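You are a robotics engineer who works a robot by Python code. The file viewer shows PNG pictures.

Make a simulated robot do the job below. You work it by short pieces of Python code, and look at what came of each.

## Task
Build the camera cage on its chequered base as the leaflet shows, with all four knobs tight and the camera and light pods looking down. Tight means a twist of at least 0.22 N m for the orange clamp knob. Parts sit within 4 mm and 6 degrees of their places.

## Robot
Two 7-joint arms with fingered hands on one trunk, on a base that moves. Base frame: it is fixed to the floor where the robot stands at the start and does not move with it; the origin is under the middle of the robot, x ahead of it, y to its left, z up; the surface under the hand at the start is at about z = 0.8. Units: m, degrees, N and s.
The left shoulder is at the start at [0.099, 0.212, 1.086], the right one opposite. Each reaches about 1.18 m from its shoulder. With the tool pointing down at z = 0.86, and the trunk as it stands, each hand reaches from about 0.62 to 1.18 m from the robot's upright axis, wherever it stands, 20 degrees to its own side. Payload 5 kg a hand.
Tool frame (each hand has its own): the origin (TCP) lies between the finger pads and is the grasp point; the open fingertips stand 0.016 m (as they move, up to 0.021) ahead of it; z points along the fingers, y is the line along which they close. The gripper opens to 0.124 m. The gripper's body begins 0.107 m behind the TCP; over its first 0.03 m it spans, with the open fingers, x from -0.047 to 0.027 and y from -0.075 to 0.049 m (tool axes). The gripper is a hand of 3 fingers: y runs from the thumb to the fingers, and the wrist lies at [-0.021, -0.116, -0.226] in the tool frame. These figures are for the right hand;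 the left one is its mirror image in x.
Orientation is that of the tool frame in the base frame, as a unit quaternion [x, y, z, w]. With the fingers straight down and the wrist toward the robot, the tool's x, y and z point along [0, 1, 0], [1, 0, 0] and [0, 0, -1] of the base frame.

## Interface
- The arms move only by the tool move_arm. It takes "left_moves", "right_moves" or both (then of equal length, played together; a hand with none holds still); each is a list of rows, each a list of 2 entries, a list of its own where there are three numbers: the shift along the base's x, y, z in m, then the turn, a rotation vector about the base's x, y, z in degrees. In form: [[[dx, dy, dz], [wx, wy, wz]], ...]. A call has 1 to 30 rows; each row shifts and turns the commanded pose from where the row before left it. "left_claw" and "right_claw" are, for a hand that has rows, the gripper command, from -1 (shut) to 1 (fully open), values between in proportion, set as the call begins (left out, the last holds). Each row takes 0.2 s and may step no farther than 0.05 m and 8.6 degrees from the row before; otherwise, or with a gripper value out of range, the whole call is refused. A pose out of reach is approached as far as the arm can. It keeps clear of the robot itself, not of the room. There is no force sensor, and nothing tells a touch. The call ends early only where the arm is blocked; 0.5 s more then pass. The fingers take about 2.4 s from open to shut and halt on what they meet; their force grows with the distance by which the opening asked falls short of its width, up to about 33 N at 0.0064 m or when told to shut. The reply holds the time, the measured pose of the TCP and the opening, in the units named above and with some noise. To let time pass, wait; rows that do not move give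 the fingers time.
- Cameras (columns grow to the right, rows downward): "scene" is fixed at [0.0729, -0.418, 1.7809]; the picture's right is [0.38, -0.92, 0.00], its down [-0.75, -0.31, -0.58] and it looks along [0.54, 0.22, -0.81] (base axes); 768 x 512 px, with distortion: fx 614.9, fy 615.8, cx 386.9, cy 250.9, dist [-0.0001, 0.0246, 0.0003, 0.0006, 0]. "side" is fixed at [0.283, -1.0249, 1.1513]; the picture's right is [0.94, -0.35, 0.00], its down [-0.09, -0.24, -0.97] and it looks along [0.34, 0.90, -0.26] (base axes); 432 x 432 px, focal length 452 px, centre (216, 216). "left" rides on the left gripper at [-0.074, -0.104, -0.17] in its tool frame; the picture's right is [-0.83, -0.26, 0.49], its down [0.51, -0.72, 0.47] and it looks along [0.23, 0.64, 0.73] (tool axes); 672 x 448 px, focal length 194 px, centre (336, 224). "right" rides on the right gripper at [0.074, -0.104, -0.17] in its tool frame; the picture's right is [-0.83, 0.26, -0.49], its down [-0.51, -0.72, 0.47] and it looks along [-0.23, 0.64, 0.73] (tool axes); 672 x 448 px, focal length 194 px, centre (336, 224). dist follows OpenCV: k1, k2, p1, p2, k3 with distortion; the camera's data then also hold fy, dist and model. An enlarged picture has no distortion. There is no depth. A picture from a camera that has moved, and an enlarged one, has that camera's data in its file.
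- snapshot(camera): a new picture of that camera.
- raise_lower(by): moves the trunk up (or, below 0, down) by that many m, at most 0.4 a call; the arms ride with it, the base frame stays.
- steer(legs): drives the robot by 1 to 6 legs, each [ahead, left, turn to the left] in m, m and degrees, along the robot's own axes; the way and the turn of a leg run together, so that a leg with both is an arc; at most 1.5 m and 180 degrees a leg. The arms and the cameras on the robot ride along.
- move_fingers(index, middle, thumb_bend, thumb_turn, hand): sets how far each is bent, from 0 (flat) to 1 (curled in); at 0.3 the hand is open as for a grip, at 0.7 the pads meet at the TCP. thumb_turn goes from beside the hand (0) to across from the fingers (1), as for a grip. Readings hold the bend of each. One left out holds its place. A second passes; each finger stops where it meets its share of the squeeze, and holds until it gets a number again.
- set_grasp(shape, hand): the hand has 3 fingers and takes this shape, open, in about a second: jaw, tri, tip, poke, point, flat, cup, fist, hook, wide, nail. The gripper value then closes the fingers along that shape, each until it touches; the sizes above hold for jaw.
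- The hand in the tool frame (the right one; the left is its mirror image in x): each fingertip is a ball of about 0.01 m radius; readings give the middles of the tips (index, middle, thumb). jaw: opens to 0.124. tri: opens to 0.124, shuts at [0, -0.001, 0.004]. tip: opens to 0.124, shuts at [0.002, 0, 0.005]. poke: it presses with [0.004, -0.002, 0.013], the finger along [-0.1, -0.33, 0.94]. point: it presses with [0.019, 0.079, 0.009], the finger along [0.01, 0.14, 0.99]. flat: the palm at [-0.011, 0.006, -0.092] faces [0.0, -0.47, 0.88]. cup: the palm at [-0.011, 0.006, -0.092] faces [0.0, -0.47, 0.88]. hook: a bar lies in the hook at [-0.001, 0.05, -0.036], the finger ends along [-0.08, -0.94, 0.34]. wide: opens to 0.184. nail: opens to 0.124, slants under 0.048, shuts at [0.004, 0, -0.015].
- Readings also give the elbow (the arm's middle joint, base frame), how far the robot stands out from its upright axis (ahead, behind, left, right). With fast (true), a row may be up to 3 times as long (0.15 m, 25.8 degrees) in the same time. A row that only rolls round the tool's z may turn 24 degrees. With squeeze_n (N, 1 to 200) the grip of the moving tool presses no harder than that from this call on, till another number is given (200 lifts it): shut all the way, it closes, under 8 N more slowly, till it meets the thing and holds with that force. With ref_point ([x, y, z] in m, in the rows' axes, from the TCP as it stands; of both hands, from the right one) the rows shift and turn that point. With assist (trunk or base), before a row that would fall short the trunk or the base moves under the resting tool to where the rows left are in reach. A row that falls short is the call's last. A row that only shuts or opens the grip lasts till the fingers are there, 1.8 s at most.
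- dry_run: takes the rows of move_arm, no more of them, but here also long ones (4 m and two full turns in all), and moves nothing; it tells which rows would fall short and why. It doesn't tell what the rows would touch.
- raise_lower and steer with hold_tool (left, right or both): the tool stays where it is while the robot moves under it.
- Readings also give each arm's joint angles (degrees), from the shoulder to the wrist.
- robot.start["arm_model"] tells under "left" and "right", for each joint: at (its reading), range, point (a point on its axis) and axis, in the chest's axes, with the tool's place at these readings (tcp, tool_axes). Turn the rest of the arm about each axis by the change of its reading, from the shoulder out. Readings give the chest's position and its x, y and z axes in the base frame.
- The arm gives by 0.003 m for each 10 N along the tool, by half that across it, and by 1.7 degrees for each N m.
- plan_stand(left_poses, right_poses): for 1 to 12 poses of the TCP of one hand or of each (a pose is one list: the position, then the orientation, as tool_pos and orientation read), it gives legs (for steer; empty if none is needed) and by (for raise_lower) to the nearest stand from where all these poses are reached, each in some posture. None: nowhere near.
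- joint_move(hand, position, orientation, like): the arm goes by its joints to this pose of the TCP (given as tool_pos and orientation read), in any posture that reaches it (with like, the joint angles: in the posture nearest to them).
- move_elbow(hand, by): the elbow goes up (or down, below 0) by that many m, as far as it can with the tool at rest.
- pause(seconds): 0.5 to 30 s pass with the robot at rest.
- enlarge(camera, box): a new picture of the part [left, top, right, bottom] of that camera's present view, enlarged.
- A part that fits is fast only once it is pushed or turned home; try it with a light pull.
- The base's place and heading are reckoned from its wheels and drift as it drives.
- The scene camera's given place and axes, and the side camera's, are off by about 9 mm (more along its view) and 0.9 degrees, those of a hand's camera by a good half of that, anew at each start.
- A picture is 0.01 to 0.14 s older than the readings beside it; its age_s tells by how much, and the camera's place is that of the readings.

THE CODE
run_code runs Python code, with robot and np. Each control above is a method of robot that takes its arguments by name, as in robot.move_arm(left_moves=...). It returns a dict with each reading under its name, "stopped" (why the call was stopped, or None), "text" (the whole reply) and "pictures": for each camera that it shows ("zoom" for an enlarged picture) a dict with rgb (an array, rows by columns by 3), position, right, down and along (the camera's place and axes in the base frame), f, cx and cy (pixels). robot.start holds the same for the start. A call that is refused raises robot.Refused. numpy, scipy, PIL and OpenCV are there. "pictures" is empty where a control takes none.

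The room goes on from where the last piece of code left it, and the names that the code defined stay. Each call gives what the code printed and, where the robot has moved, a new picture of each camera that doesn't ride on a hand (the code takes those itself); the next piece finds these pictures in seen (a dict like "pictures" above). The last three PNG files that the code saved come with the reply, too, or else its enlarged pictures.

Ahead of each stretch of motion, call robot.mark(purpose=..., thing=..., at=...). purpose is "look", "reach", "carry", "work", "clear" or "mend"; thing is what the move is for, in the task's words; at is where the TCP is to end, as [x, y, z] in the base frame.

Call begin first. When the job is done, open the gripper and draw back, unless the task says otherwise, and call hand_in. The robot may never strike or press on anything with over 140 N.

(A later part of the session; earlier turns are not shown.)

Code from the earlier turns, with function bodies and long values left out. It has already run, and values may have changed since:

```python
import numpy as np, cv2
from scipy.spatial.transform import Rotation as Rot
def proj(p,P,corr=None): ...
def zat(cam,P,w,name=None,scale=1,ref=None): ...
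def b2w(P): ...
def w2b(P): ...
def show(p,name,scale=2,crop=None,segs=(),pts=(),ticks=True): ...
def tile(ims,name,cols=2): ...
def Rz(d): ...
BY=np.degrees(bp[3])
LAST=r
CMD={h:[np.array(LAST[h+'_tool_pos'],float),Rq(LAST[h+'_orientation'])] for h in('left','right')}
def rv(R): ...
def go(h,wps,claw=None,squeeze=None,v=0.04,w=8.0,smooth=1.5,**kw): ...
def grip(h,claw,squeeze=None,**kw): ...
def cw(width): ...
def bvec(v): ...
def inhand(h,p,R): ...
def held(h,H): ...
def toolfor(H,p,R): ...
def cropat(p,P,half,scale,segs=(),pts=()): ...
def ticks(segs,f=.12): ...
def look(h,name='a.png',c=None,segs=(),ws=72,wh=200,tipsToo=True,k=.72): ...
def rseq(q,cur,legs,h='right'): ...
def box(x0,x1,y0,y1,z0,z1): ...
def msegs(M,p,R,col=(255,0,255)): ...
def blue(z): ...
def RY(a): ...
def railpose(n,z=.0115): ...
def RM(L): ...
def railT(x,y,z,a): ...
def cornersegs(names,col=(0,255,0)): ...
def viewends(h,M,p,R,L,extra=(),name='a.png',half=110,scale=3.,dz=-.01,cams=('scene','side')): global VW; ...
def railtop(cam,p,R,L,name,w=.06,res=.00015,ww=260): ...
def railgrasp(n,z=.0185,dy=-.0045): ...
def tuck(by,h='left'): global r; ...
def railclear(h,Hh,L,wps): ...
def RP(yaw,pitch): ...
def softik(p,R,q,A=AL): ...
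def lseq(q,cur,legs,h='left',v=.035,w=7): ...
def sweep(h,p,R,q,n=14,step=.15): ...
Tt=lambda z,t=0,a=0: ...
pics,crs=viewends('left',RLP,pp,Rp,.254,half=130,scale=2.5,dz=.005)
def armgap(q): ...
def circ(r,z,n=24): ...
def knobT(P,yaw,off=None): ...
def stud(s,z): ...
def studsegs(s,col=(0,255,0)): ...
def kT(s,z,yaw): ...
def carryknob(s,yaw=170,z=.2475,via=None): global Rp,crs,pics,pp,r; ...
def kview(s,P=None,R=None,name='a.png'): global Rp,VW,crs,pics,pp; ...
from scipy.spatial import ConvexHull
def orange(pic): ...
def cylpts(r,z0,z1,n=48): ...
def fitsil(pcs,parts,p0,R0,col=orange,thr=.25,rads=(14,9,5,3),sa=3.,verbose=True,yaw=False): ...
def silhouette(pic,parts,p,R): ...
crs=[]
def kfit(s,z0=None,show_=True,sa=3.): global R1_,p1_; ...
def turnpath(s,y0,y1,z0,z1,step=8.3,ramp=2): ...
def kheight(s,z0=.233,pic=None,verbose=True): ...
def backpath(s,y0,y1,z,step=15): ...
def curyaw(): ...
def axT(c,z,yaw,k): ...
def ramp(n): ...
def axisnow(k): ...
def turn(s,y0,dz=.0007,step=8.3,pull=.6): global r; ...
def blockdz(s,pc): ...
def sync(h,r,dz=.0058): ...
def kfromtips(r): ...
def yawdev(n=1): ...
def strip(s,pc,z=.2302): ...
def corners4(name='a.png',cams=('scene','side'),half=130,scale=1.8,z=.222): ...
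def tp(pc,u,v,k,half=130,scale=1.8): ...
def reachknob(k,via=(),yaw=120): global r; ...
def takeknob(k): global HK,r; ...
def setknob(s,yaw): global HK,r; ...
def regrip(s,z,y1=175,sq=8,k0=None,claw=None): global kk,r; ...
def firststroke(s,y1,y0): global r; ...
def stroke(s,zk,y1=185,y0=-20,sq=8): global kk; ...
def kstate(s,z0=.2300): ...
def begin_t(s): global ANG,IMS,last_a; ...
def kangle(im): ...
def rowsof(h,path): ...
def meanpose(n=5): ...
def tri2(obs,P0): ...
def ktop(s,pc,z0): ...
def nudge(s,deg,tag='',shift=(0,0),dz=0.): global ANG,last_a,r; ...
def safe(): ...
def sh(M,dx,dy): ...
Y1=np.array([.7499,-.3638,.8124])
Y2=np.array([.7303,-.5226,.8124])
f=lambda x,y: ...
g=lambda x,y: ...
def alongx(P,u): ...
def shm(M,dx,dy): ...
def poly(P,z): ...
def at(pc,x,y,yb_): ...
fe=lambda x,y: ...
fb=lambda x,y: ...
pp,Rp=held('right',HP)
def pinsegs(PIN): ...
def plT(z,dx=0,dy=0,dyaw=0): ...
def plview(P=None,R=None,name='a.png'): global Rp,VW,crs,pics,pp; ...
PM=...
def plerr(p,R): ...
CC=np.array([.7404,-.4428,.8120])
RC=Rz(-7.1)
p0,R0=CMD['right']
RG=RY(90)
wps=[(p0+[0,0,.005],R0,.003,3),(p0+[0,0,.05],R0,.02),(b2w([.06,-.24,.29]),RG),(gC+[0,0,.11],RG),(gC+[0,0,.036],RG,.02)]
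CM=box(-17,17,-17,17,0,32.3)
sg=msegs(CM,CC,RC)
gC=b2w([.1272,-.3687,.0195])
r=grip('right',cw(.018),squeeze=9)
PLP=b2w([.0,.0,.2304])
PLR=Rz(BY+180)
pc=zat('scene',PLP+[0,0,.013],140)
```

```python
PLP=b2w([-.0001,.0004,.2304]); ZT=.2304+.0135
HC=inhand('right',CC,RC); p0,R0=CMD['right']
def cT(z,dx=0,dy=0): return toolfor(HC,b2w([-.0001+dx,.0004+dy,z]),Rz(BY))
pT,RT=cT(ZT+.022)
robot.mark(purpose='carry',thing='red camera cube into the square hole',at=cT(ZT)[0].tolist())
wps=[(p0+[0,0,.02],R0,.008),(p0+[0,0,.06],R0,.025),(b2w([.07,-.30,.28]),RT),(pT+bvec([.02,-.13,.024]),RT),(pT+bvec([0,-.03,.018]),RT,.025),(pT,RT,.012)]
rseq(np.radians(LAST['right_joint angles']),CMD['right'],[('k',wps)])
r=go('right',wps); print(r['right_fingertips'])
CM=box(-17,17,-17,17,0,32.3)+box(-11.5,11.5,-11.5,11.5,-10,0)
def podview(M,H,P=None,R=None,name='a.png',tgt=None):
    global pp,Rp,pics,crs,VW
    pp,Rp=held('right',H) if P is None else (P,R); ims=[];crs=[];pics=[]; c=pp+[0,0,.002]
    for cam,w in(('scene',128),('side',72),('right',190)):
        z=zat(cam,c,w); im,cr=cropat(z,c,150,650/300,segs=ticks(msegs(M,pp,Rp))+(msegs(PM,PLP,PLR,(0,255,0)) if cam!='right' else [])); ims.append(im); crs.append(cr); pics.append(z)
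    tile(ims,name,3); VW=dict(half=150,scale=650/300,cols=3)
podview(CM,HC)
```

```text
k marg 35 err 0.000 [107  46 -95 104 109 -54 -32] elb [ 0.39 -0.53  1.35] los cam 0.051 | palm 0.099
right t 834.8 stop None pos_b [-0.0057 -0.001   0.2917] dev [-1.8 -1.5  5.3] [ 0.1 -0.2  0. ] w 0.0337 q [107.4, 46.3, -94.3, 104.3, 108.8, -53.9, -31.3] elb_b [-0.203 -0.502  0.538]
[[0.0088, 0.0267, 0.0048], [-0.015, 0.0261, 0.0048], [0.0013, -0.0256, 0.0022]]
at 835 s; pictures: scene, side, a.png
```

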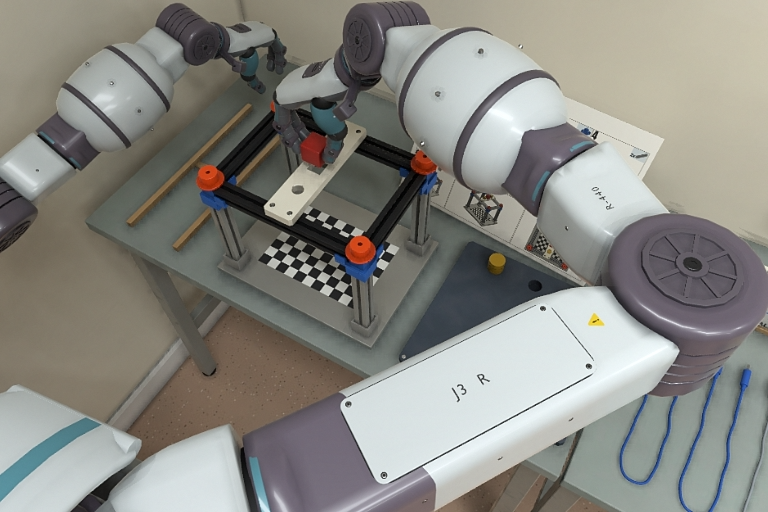

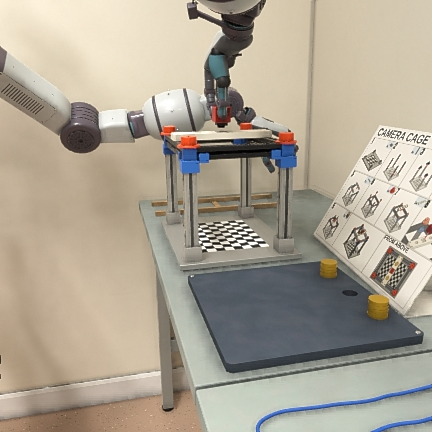

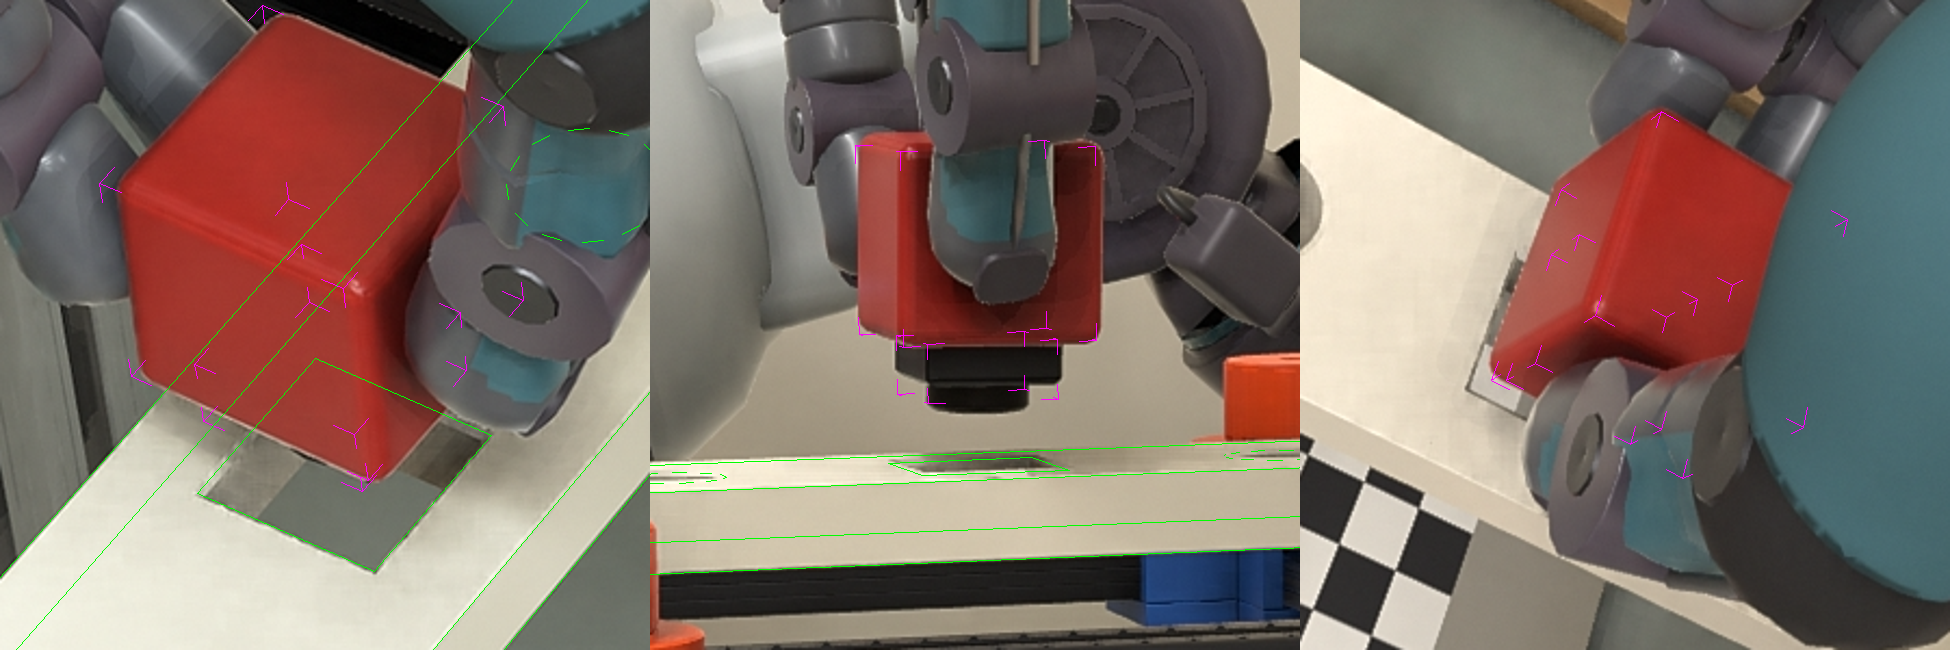

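```python
def red(pc):
    a=pc['rgb'].astype(float); return (a[...,0]-np.maximum(a[...,1],a[...,2]))/(a[...,0]+25)
sph=Rot.random(120,random_state=1).apply([0,0,1.]); sph=np.r_[sph,np.eye(3),-np.eye(3),np.array([[i,j,k] for i in(-1,0,1) for j in(-1,0,1) for k in(-1,0,1) if i or j or k])/np.linalg.norm(np.array([[i,j,k] for i in(-1,0,1) for j in(-1,0,1) for k in(-1,0,1) if i or j or k]),axis=1)[:,None]]
CP=[np.concatenate([np.array([x,y,z])+2.*sph for x in(-15,15) for y in(-15,15) for z in(2,32)])/1000]
CM=box(-17,17,-17,17,0,34)+box(-12,12,-12,12,-7,0)
pcs=[zat('scene',pp+[0,0,.01],128),zat('side',pp+[0,0,.01],72)]
p1,R1=fitsil(pcs,CP,pp,Rp,col=red,thr=.3,rads=(12,8,5,3),sa=4,yaw=True); print('rot_b',np.round(np.degrees(rv(Rz(-BY)@R1)),2))
def hullsegs(pc,parts,p,R):
    out=[]
    for M in parts:
        P=p+M@R.T; v=ConvexHull(proj(pc,P)).vertices; out+=[(P[i],P[j],(0,255,255)) for i,j in zip(v,np.roll(v,-1))]
    return out
tile([cropat(pc,p1+[0,0,.01],130,3.4,segs=hullsegs(pc,CP,p1,R1)+msegs(CM[12:],p1,R1)+msegs(PM,PLP,PLR,(0,255,0)))[0] for pc in pcs],'a.png',2)
```

```text
at [-0.0013 -0.001   0.2662] shift [-1.2 -1.4  0.3] tilt_b [ 2.  -1.7] n [np.int64(61), np.int64(32)] med 0.42
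rot_b [1.73 1.97 0.16]
at 835 s; pictures: a.png
```

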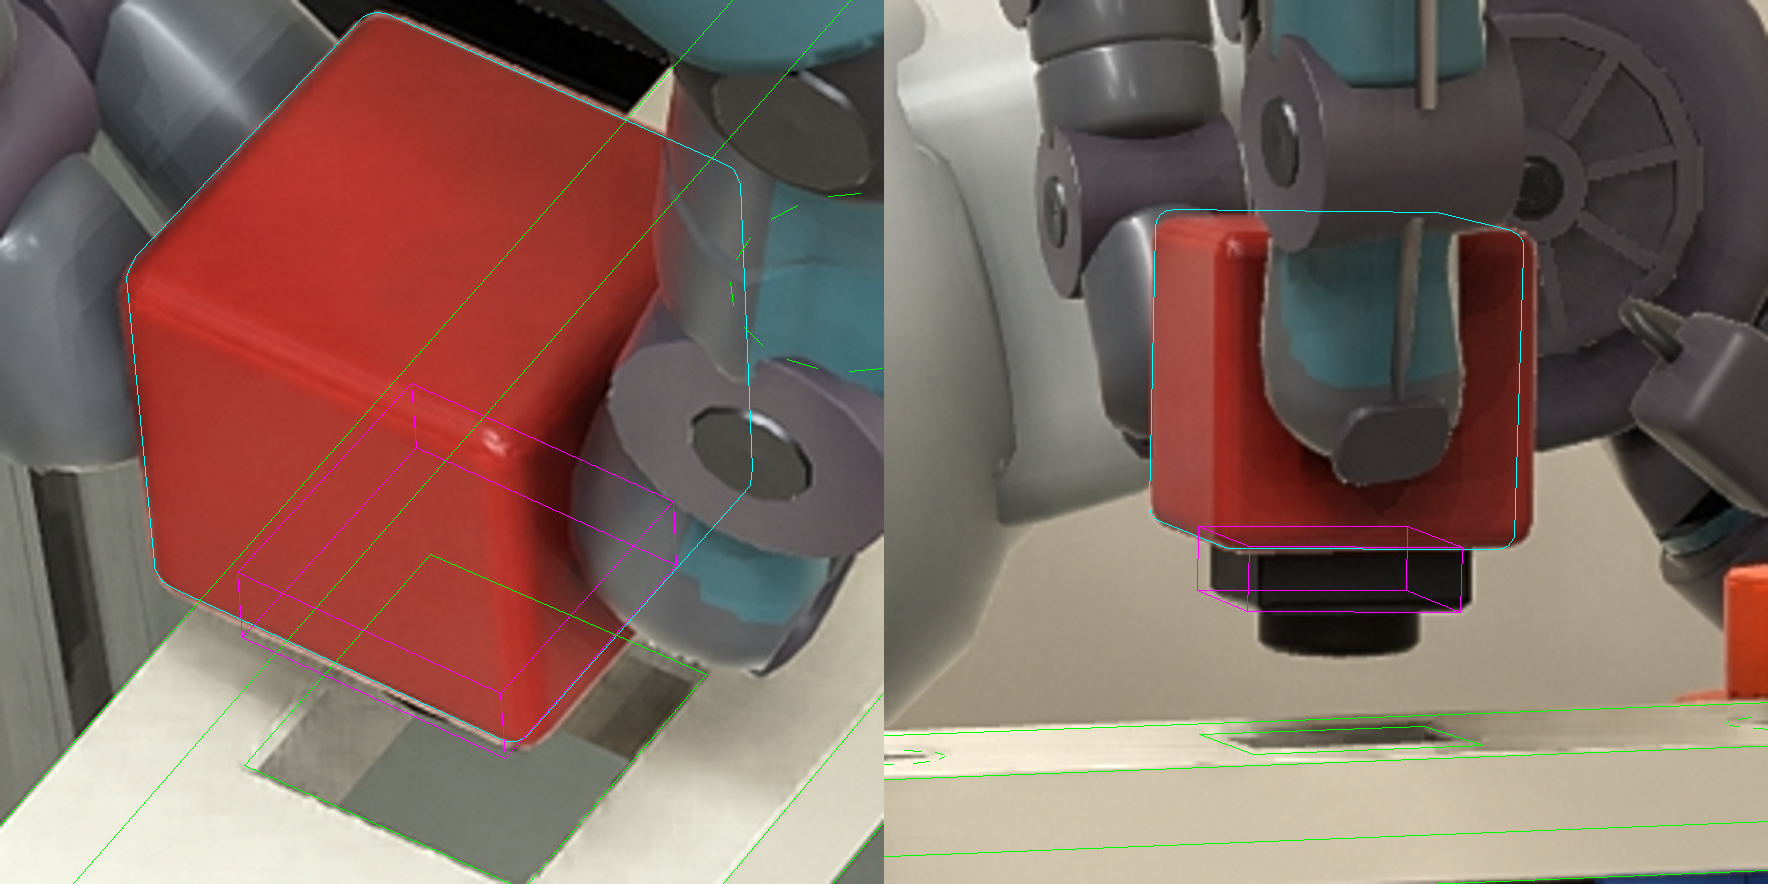

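```python
def cubeparts(W,H,rr=2.): return [np.concatenate([np.array([x,y,z])+rr*sph for x in(-W/2+rr,W/2-rr) for y in(-W/2+rr,W/2-rr) for z in(rr,H-rr)])/1000]
for W,H in((35,33),(36,32),(36,33),(36,34)):
    p1,R1=fitsil(pcs,cubeparts(W,H),pp,Rp,col=red,thr=.25,rads=(12,8,5,3),sa=4,yaw=True); print(W,H,'rot_b',np.round(np.degrees(rv(Rz(-BY)@R1)),2))
CP=cubeparts(36,33); p1,R1=fitsil(pcs,CP,pp,Rp,col=red,thr=.25,rads=(12,8,5,3),sa=4,yaw=True)
tile([cropat(pc,p1+[0,0,.01],130,3.4,segs=hullsegs(pc,CP,p1,R1)+msegs(CM[12:]+circ(8.5,-12),p1,R1)+msegs(PM,PLP,PLR,(0,255,0)))[0] for pc in pcs],'a.png',2)
```

```text
at [-0.0005 -0.001   0.2661] shift [-0.4 -1.4  0.2] tilt_b [ 1.1 -1. ] n [np.int64(67), np.int64(34)] med 0.51
35 33 rot_b [ 1.03  1.07 -0.09]
at [-0.0003 -0.0014  0.2665] shift [-0.2 -1.8  0.6] tilt_b [ 1.  -1.1] n [np.int64(60), np.int64(44)] med 0.6
36 32 rot_b [ 1.08  1.   -1.11]
at [-0.0003 -0.0018  0.2663] shift [-0.2 -2.2  0.4] tilt_b [ 1.1 -0.8] n [np.int64(60), np.int64(39)] med 0.55
36 33 rot_b [ 0.84  1.1  -0.7 ]
at [-0.0005 -0.002   0.2664] shift [-0.4 -2.4  0.5] tilt_b [ 0.8 -1.7] n [np.int64(46), np.int64(39)] med 0.61
36 34 rot_b [ 1.64  0.77 -1.  ]
at [-0.0003 -0.0018  0.2663] shift [-0.2 -2.2  0.4] tilt_b [ 1.1 -0.8] n [np.int64(60), np.int64(39)] med 0.55
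at 835 s; pictures: a.png
```

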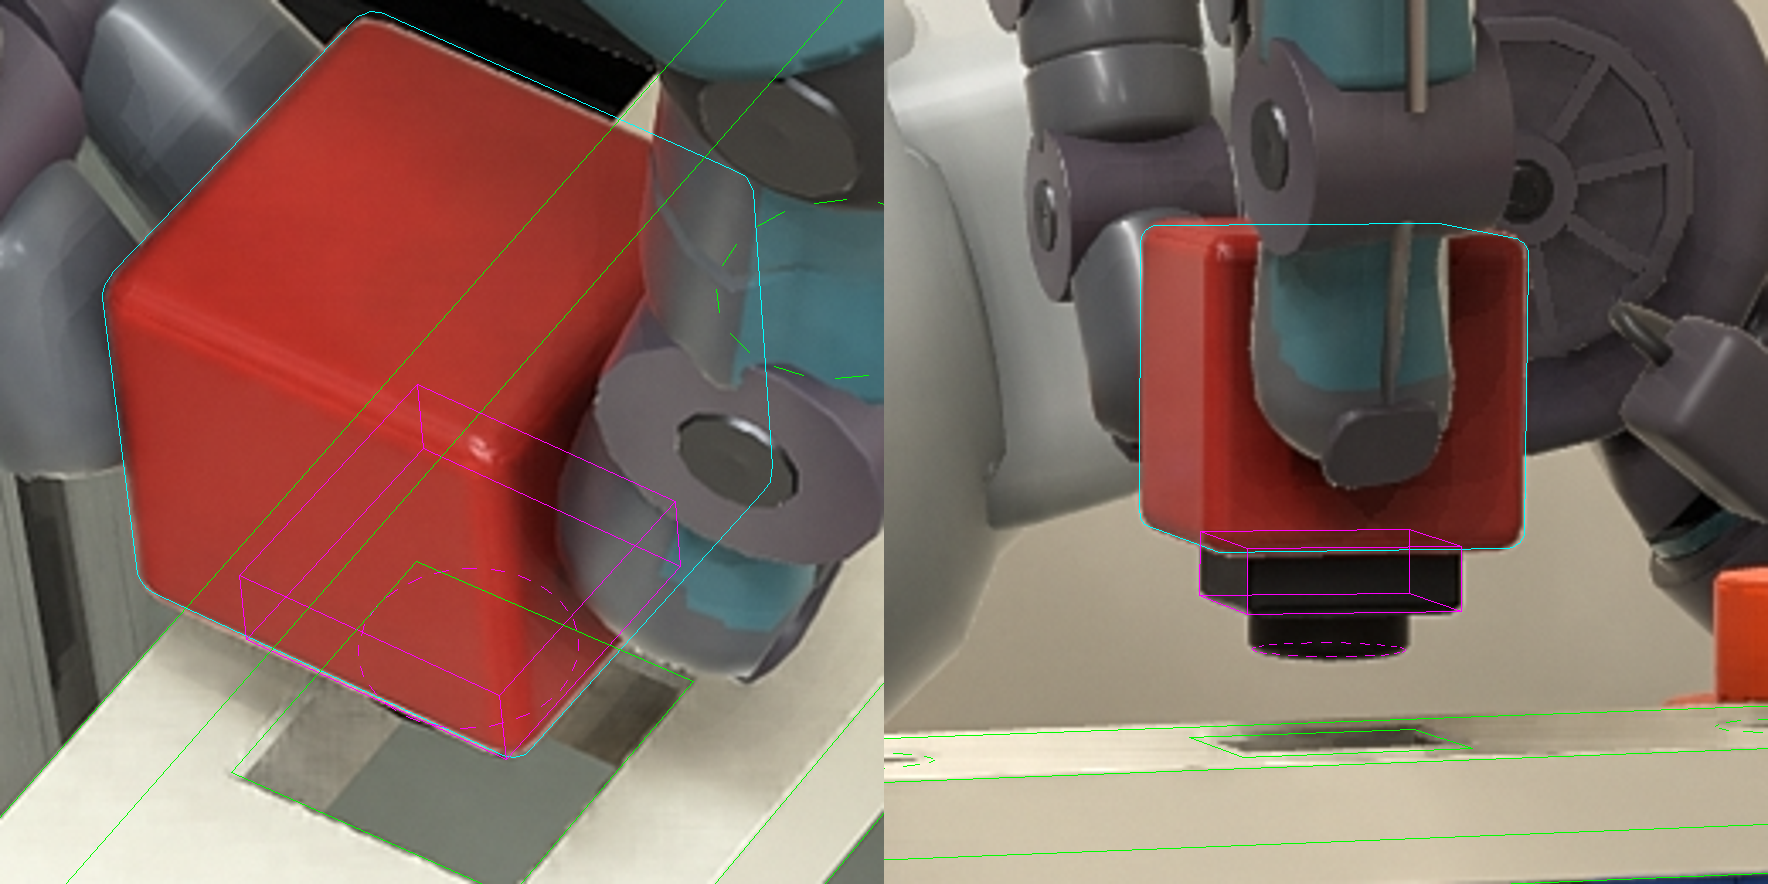

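```python
CP=cubeparts(35.3,33); p1,R1=fitsil(pcs,CP,pp,Rp,col=red,thr=.25,rads=(12,8,5,3),sa=4,yaw=True)
HC=inhand('right',p1,R1)
r=go('right',[(*cT(ZT+.016),.003),(*cT(ZT+.0092),.003)],smooth=1,w=1.); print(r['right_fingertips'])
def cubefit():
    global pp,Rp,pcs,p1,R1
    pp,Rp=held('right',HC); pcs=[zat('scene',pp+[0,0,.01],128),zat('side',pp+[0,0,.01],72)]
    p1,R1=fitsil(pcs,CP,pp,Rp,col=red,thr=.25,rads=(12,8,5,3),sa=4,yaw=True); print('rot_b',np.round(np.degrees(rv(Rz(-BY)@R1)),2),'spigot end',np.round(w2b(p1+R1@[0,0,-.007])*1000,1))
    tile([cropat(pc,p1+[0,0,.01],130,3.4,segs=hullsegs(pc,CP,p1,R1)+msegs(CM[12:],p1,R1)+msegs(PM,PLP,PLR,(0,255,0)))[0] for pc in pcs],'a.png',2)
cubefit()
```

```text
at [-0.0004 -0.0013  0.266 ] shift [-0.3 -1.7  0.1] tilt_b [ 1.1 -0.8] n [np.int64(75), np.int64(41)] med 0.31
right t 836.3 stop None pos_b [-0.0057  0.0009  0.2787] dev [-1.7 -1.6  5.3] [ 0.2 -0.1  0.2] w 0.0337 q [107.5, 46.0, -95.7, 104.6, 107.5, -52.6, -31.4] elb_b [-0.204 -0.502  0.54 ]
[[0.0088, 0.0267, 0.0048], [-0.015, 0.0261, 0.0048], [0.0013, -0.0256, 0.0022]]
at [-0.0006  0.0001  0.2533] shift [-0.5 -0.3  0.2] tilt_b [0.2 0.6] n [np.int64(76), np.int64(37)] med 0.34
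rot_b [-0.62  0.21  0.1 ] spigot end [ -0.6   0.  246.3]
at 836 s; pictures: scene, side, a.png
```

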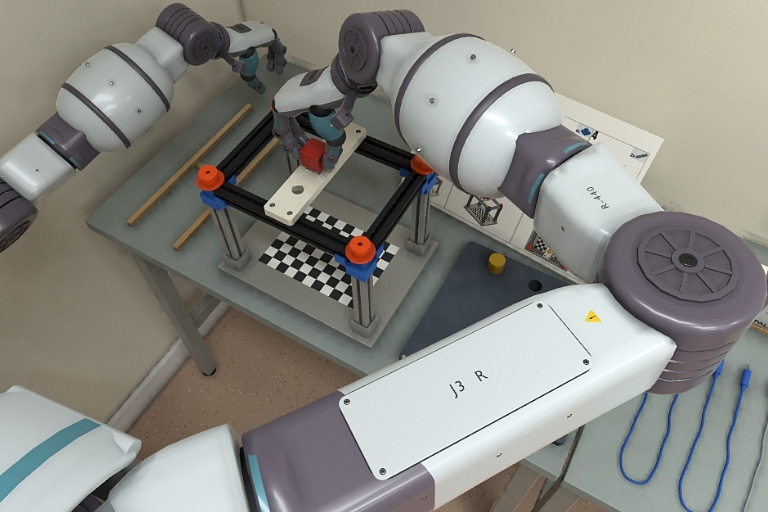

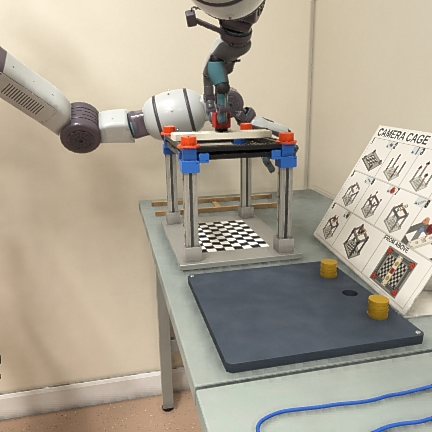

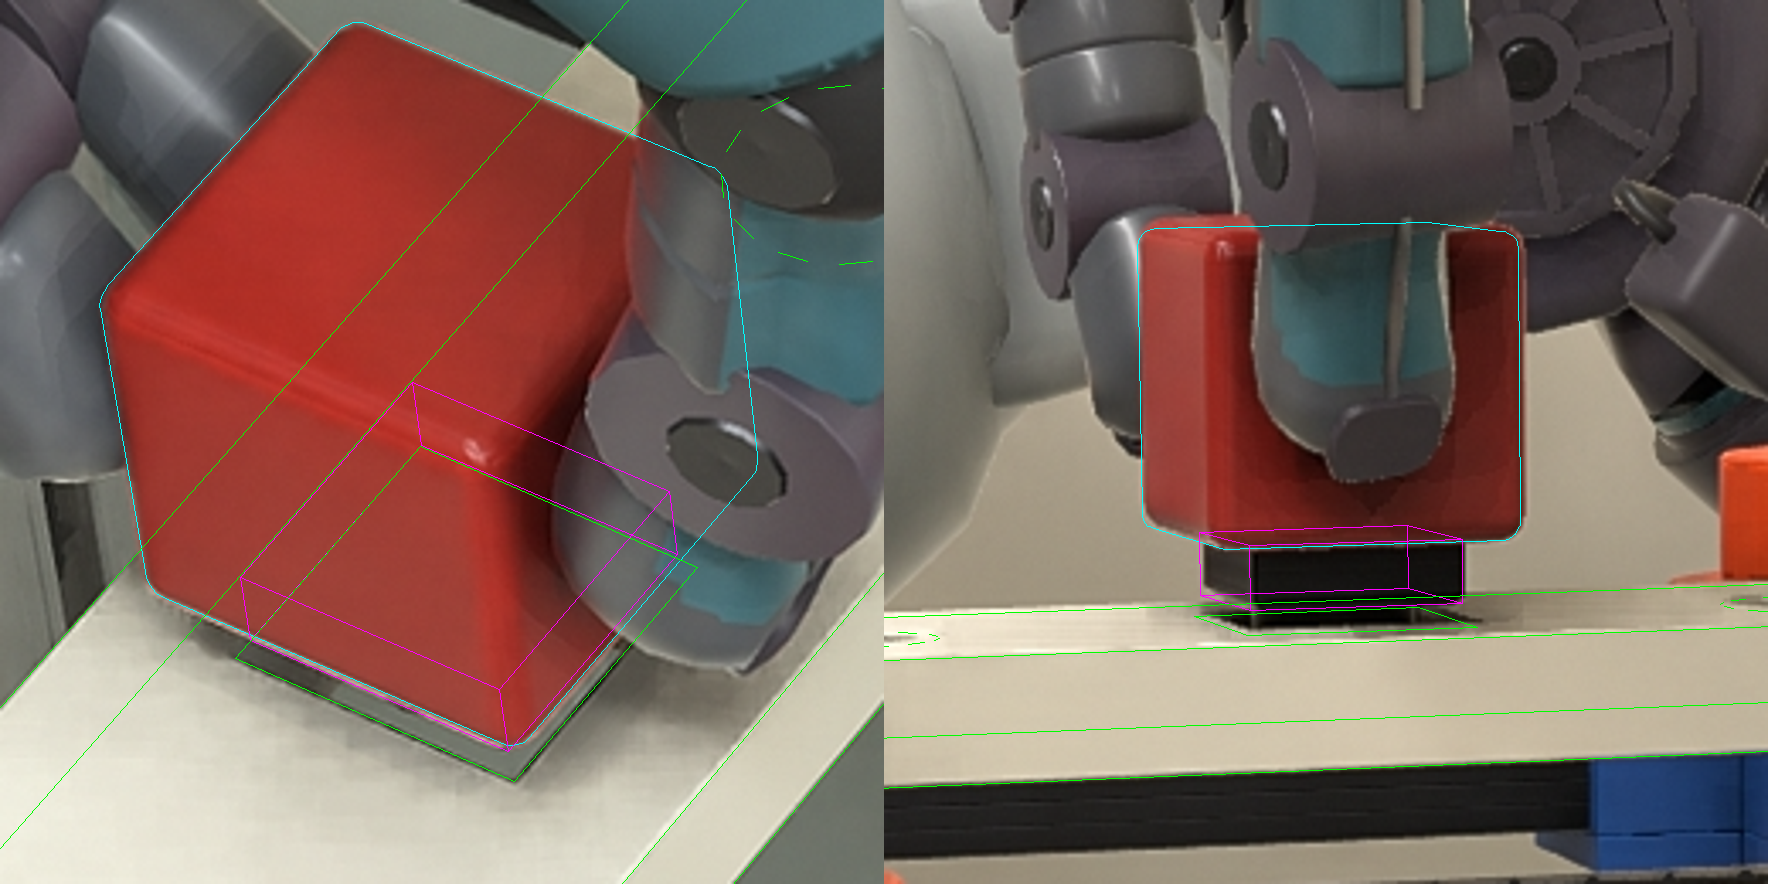

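```python
robot.mark(purpose='work',thing='press the red camera cube home',at=cT(ZT)[0].tolist())
r=go('right',[(*cT(ZT+.006,.0003,.0002),.002),(*cT(ZT-.003,.0003,.0002),.002)],smooth=1,w=1.); print(r['right_fingertips'])
pp=b2w([0,.0004,ZT]); Rp=Rz(BY); pcs=[zat('scene',pp+[0,0,.01],128),zat('side',pp+[0,0,.01],72)]
p1,R1=fitsil(pcs,CP,pp,Rp,col=red,thr=.25,rads=(12,8,5,3),sa=4,yaw=True); print('rot_b',np.round(np.degrees(rv(Rz(-BY)@R1)),2))
tile([cropat(pc,p1+[0,0,.01],130,3.4,segs=hullsegs(pc,CP,p1,R1)+msegs(PM,PLP,PLR,(0,255,0)))[0] for pc in pcs],'a.png',2)
```

```text
right t 838.2 stop None pos_b [-0.0067  0.002   0.27  ] dev [-2.9 -0.6  8.8] [ 0.2 -0.3  0.1] w 0.0338 q [106.6, 45.8, -95.8, 104.5, 106.8, -52.0, -31.6] elb_b [-0.202 -0.499  0.537]
[[0.009, 0.0253, 0.0051], [-0.015, 0.0261, 0.0048], [0.0013, -0.0256, 0.0022]]
at [-0.0003  0.0007  0.2444] shift [-0.3  0.3  0.5] tilt_b [0.4 1.5] n [np.int64(76), np.int64(44)] med 0.33
rot_b [-1.49  0.38  0.06]
at 838 s; pictures: scene, side, a.png
```

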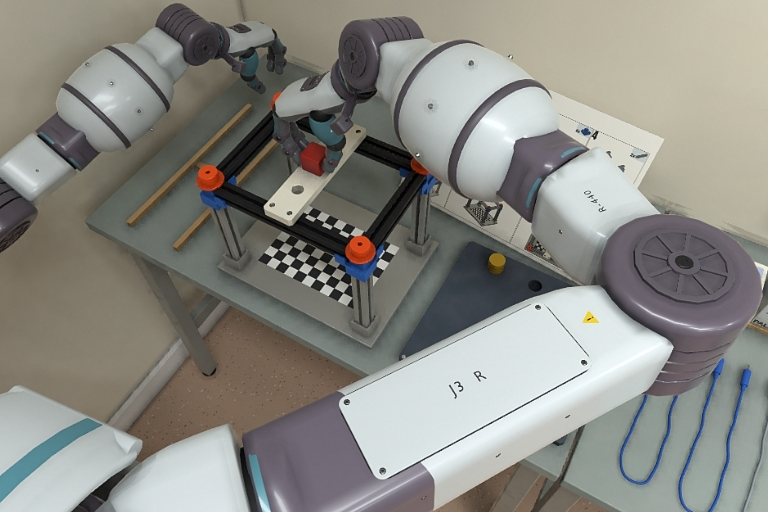

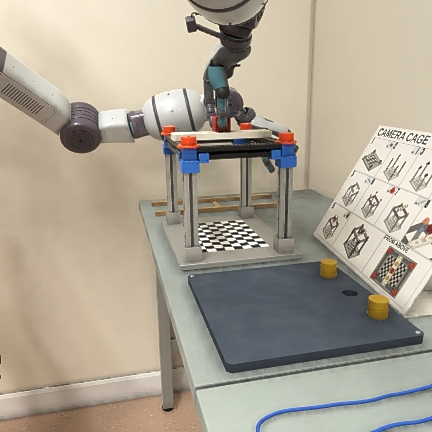

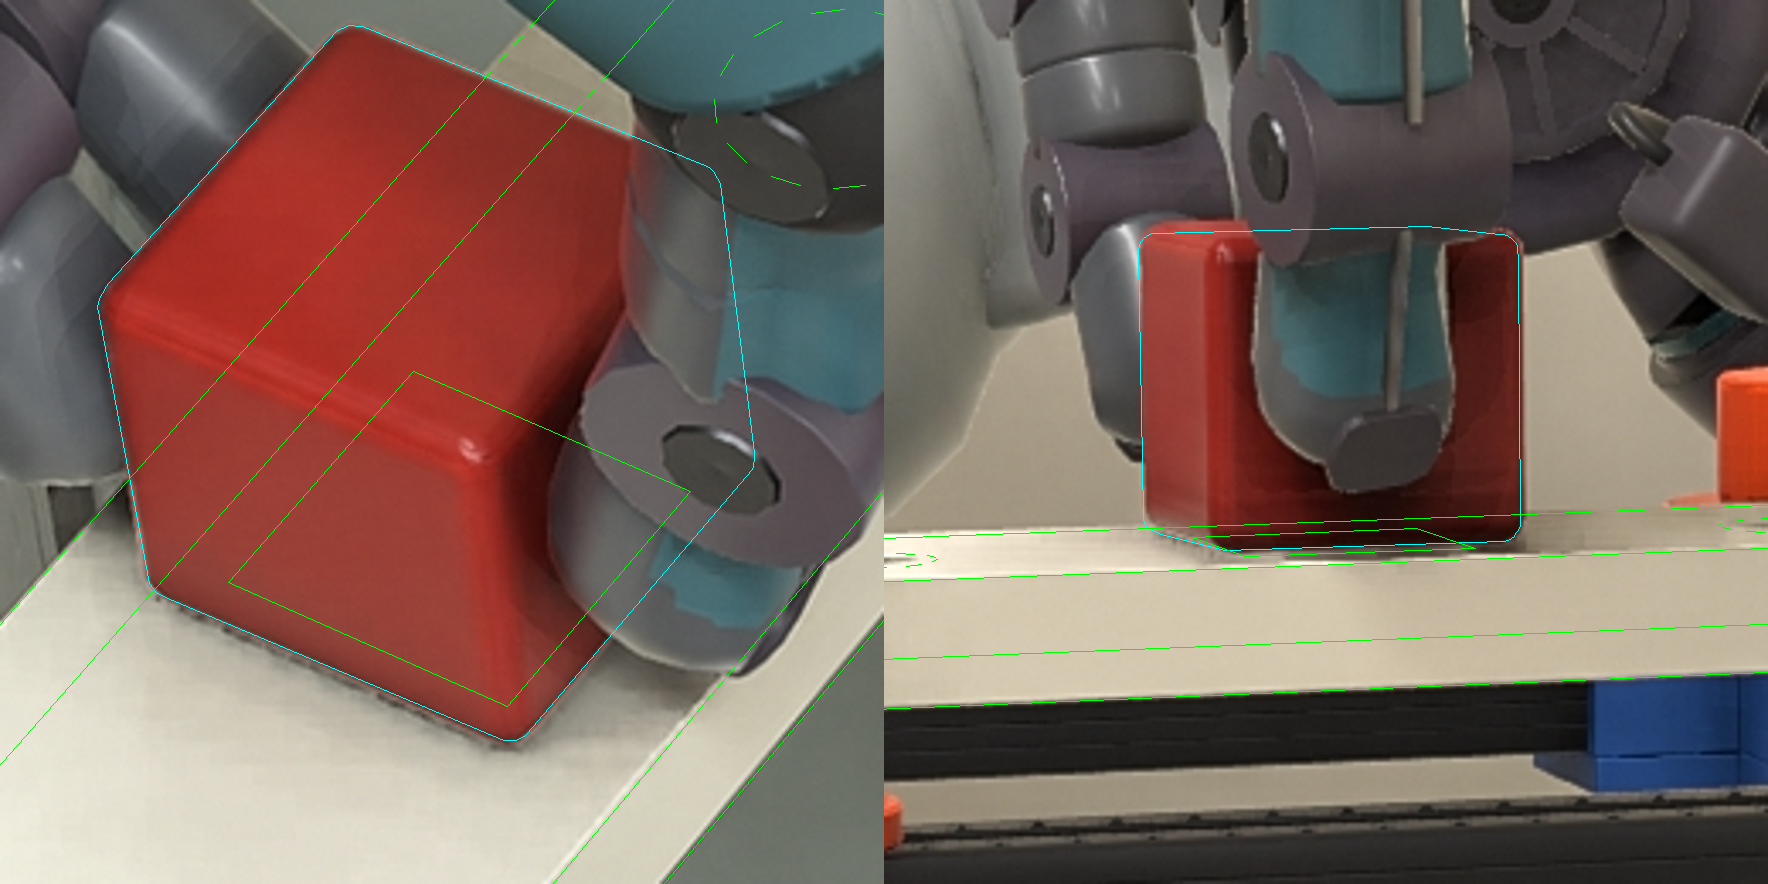

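```python
p0,R0=CMD['right']; RG=RY(90); KP=np.array([-.0035,-.0005])
def podG(P,z=.0165): b_=w2b(P); return b2w([b_[0],b_[1],z])-RG@np.r_[KP,0]
gY=podG(Y1)+bvec([-.0005,.0015,0])
robot.mark(purpose='reach',thing='yellow light pod',at=gY.tolist())
wps=[(p0+[0,0,.004],R0,.003,2.5),(p0+[0,0,.04],R0,.02),(b2w([.07,-.23,.295]),RG),(gY+bvec([-.01,-.005,.20]),RG),(gY+[0,0,.09],RG),(gY+[0,0,.032],RG,.02)]
rseq(np.radians(LAST['right_joint angles']),CMD['right'],[('k',wps)])
r=go('right',wps,claw=cw(.046),squeeze=8); sync('right',r); print(r['right_fingertips'])
YM=circ(15,0)+circ(15,26.2); sg=msegs(YM,Y1,np.eye(3))+msegs(YM,Y2,np.eye(3))
a,b,e=look('right',c=CMD['right'][0]-[0,0,.02],segs=sg,ws=80,wh=220)
```

```text
k marg 38 err 0.000 [ 87  51 -92  67 125 -60 -83] elb [ 0.35 -0.56  1.24] los palm 0.053 | palm 0.097
right t 843.8 stop None pos_b [ 0.125  -0.2896  0.0547] dev [-2.1 -1.9  6.2] [-0.  -0.2  0.1] w 0.0457 q [87.3, 52.0, -92.3, 67.9, 125.1, -60.2, -83.1] elb_b [-0.248 -0.543  0.429]
[[0.0087, 0.0321, 0.005], [-0.0156, 0.0332, 0.0047], [0.0003, -0.034, 0.0034]]
at 844 s; pictures: scene, side, a.png
```

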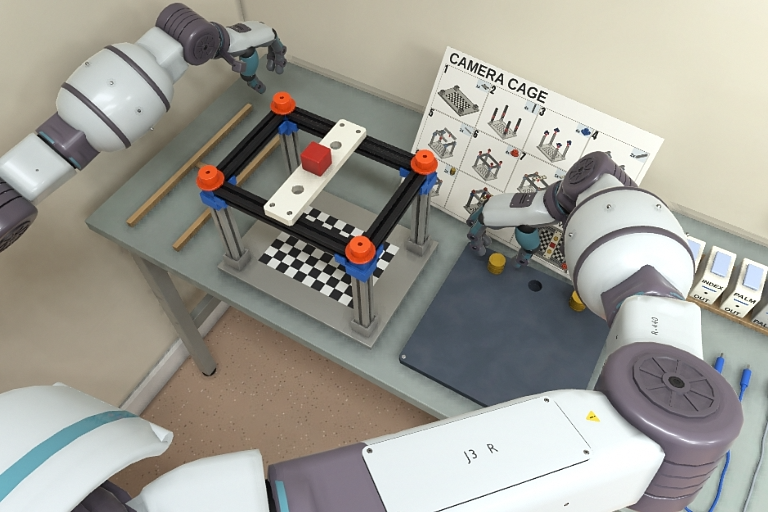

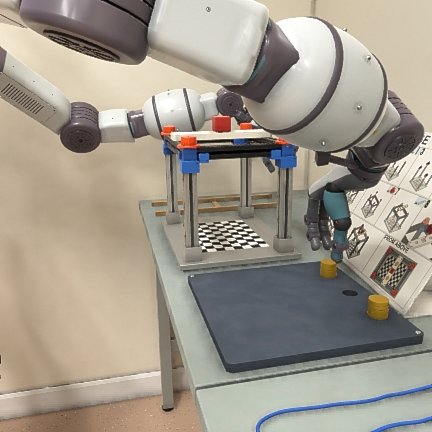

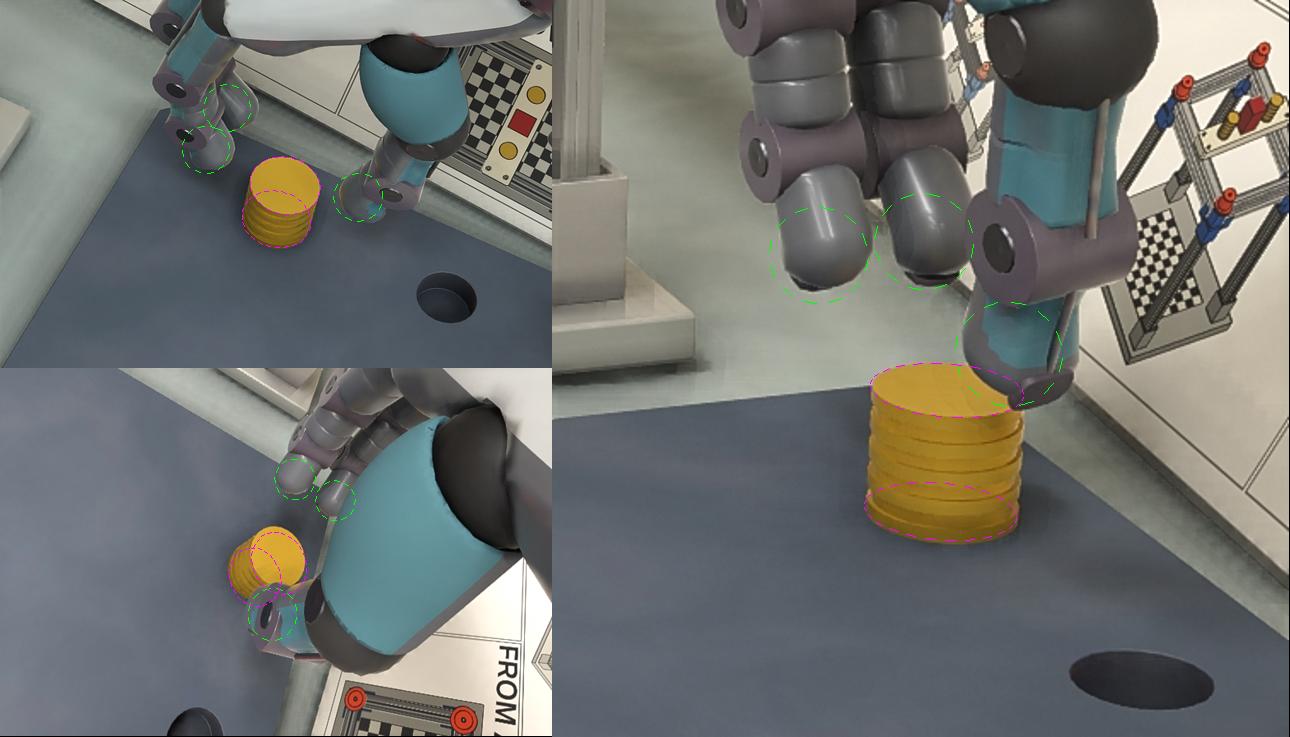

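```python
def yT(i,z,dx=0,dy=0):
    R=RY(90); ax=(R@HY[1])[:,2]; R=Rot.from_rotvec(np.cross(ax,[0,0,1.])).as_matrix()@R
    return b2w([i*.055-.0001+dx,.0004+dy,z])-R@HY[0],R
def takepod(P,gY):
    global r,HY
    r=go('right',[(gY+[0,0,.02],RG,.012),(gY,RG,.009)],smooth=1)
    r=grip('right',cw(.008),squeeze=8); k=kfromtips(r); print(r['right_fingertips'],np.round(k*1000,1))
    HY=inhand('right',P,np.eye(3)); assert r['right_grip_width']>.016 and abs(k[0]+.0035)<.004
def carrypod(i,via):
    global r
    p0,R0=CMD['right']; pT,RT=yT(i,ZT+.020)
    robot.mark(purpose='carry',thing='yellow light pod into its round hole',at=yT(i,ZT)[0].tolist())
    wps=[(p0+[0,0,.02],R0,.008),(p0+[0,0,.06],R0,.025)]+via+[(pT+bvec([0,-.11,.024]),RT),(pT+bvec([0,-.025,.016]),RT,.025),(pT,RT,.012)]
    rseq(np.radians(LAST['right_joint angles']),CMD['right'],[('k',wps)])
    r=go('right',wps); print(r['right_fingertips'])
takepod(Y1,gY)
carrypod(1,[(b2w([.10,-.255,.27]),RG),(b2w([.08,-.20,.30]),RG)])
YM=circ(15,0)+circ(15,26.2)+circ(8.5,-10); podview(YM,HY)
```

```text
right t 845.2 stop None pos_b [ 0.1261 -0.2884  0.0212] dev [-0.9 -0.9  4.7] [-0.  -0.2  0.1] w 0.0457 q [84.4, 50.3, -91.2, 64.9, 125.1, -59.4, -85.4] elb_b [-0.246 -0.53   0.411]
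right t 846.7 stop None pos_b [ 0.126  -0.2887  0.0211] dev [-1.  -1.2  4.6] [-0.  -0.2  0.1] w 0.0233 q [84.3, 50.3, -91.2, 64.9, 125.1, -59.4, -85.4] elb_b [-0.246 -0.53   0.411]
[[0.0094, 0.019, 0.0042], [-0.0151, 0.0201, 0.0042], [0.0, -0.0223, 0.0028]] [-3.7  0.3]
   k marg 38 err 0.000 [106  42 -93  94 112 -56 -38] elb [ 0.41 -0.51  1.34] los cam 0.060 | palm 0.099
right t 851.4 stop None pos_b [0.0484 0.0002 0.2855] dev [-2.8 -1.8  4.5] [-0.  -0.2  0.1] w 0.007 q [106.9, 42.6, -94.1, 94.8, 112.5, -55.8, -38.1] elb_b [-0.186 -0.475  0.536]
[[0.009, 0.014, 0.0055], [-0.0155, 0.0139, 0.0057], [-0.0003, -0.0152, 0.0038]]
at 851 s; pictures: scene, side, a.png
```

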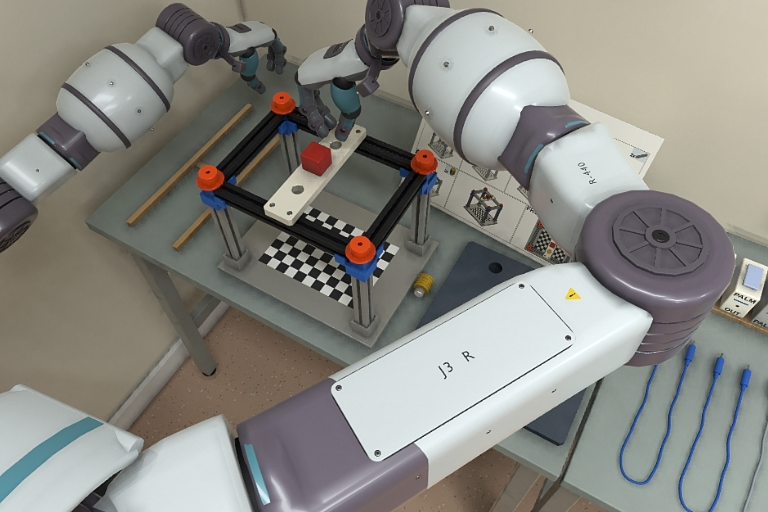

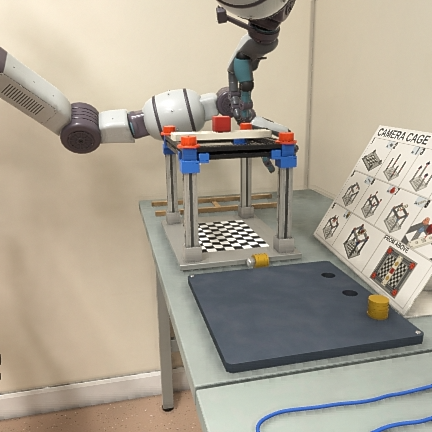

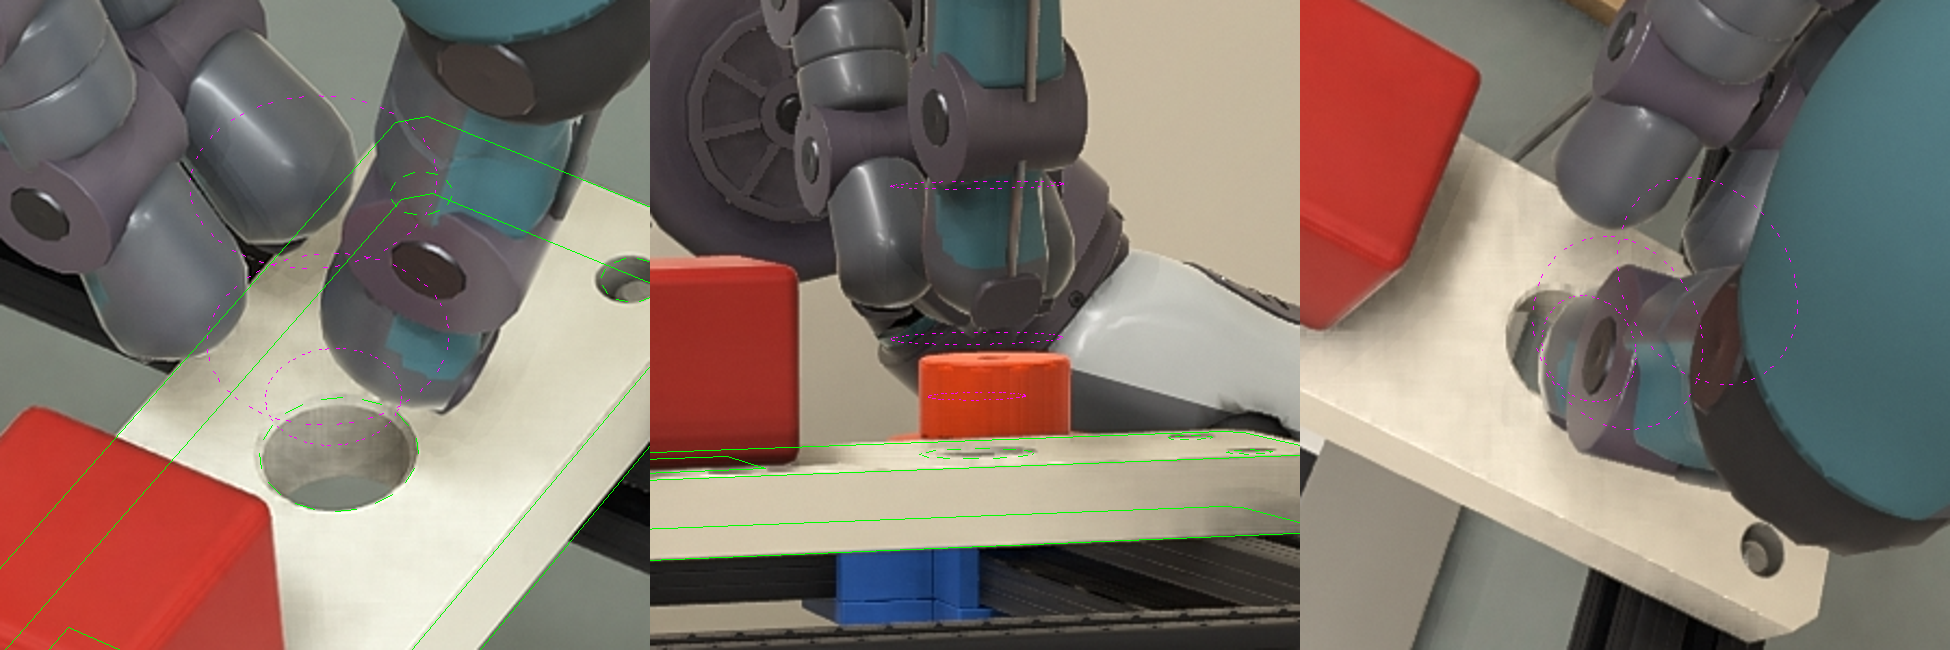

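```python
a0=robot.snapshot(camera='scene')['pictures']['scene']; a0['cam']='scene'; b0=robot.snapshot(camera='side')['pictures']['side']; b0['cam']='side'
X,res=tri2([(a0,np.array([424.,284.])),(b0,np.array([261.,260.]))],b2w([.05,-.2,0])); print(np.round(w2b(X),4),res)
a=zat('scene',X,110); b=zat('side',X,72)
tile([show(a,None,1.7,crop=(128,0,640,512)),show(b,None,2)],'a.png',2)
c=zat('side',Y2+[0,0,.012],48); show(c,'b.png',2)
```

```text
[ 0.0316 -0.1908  0.0005] [ 0.4 -0.7 -0.8  0.4]
at 851 s; pictures: a.png, b.png
```

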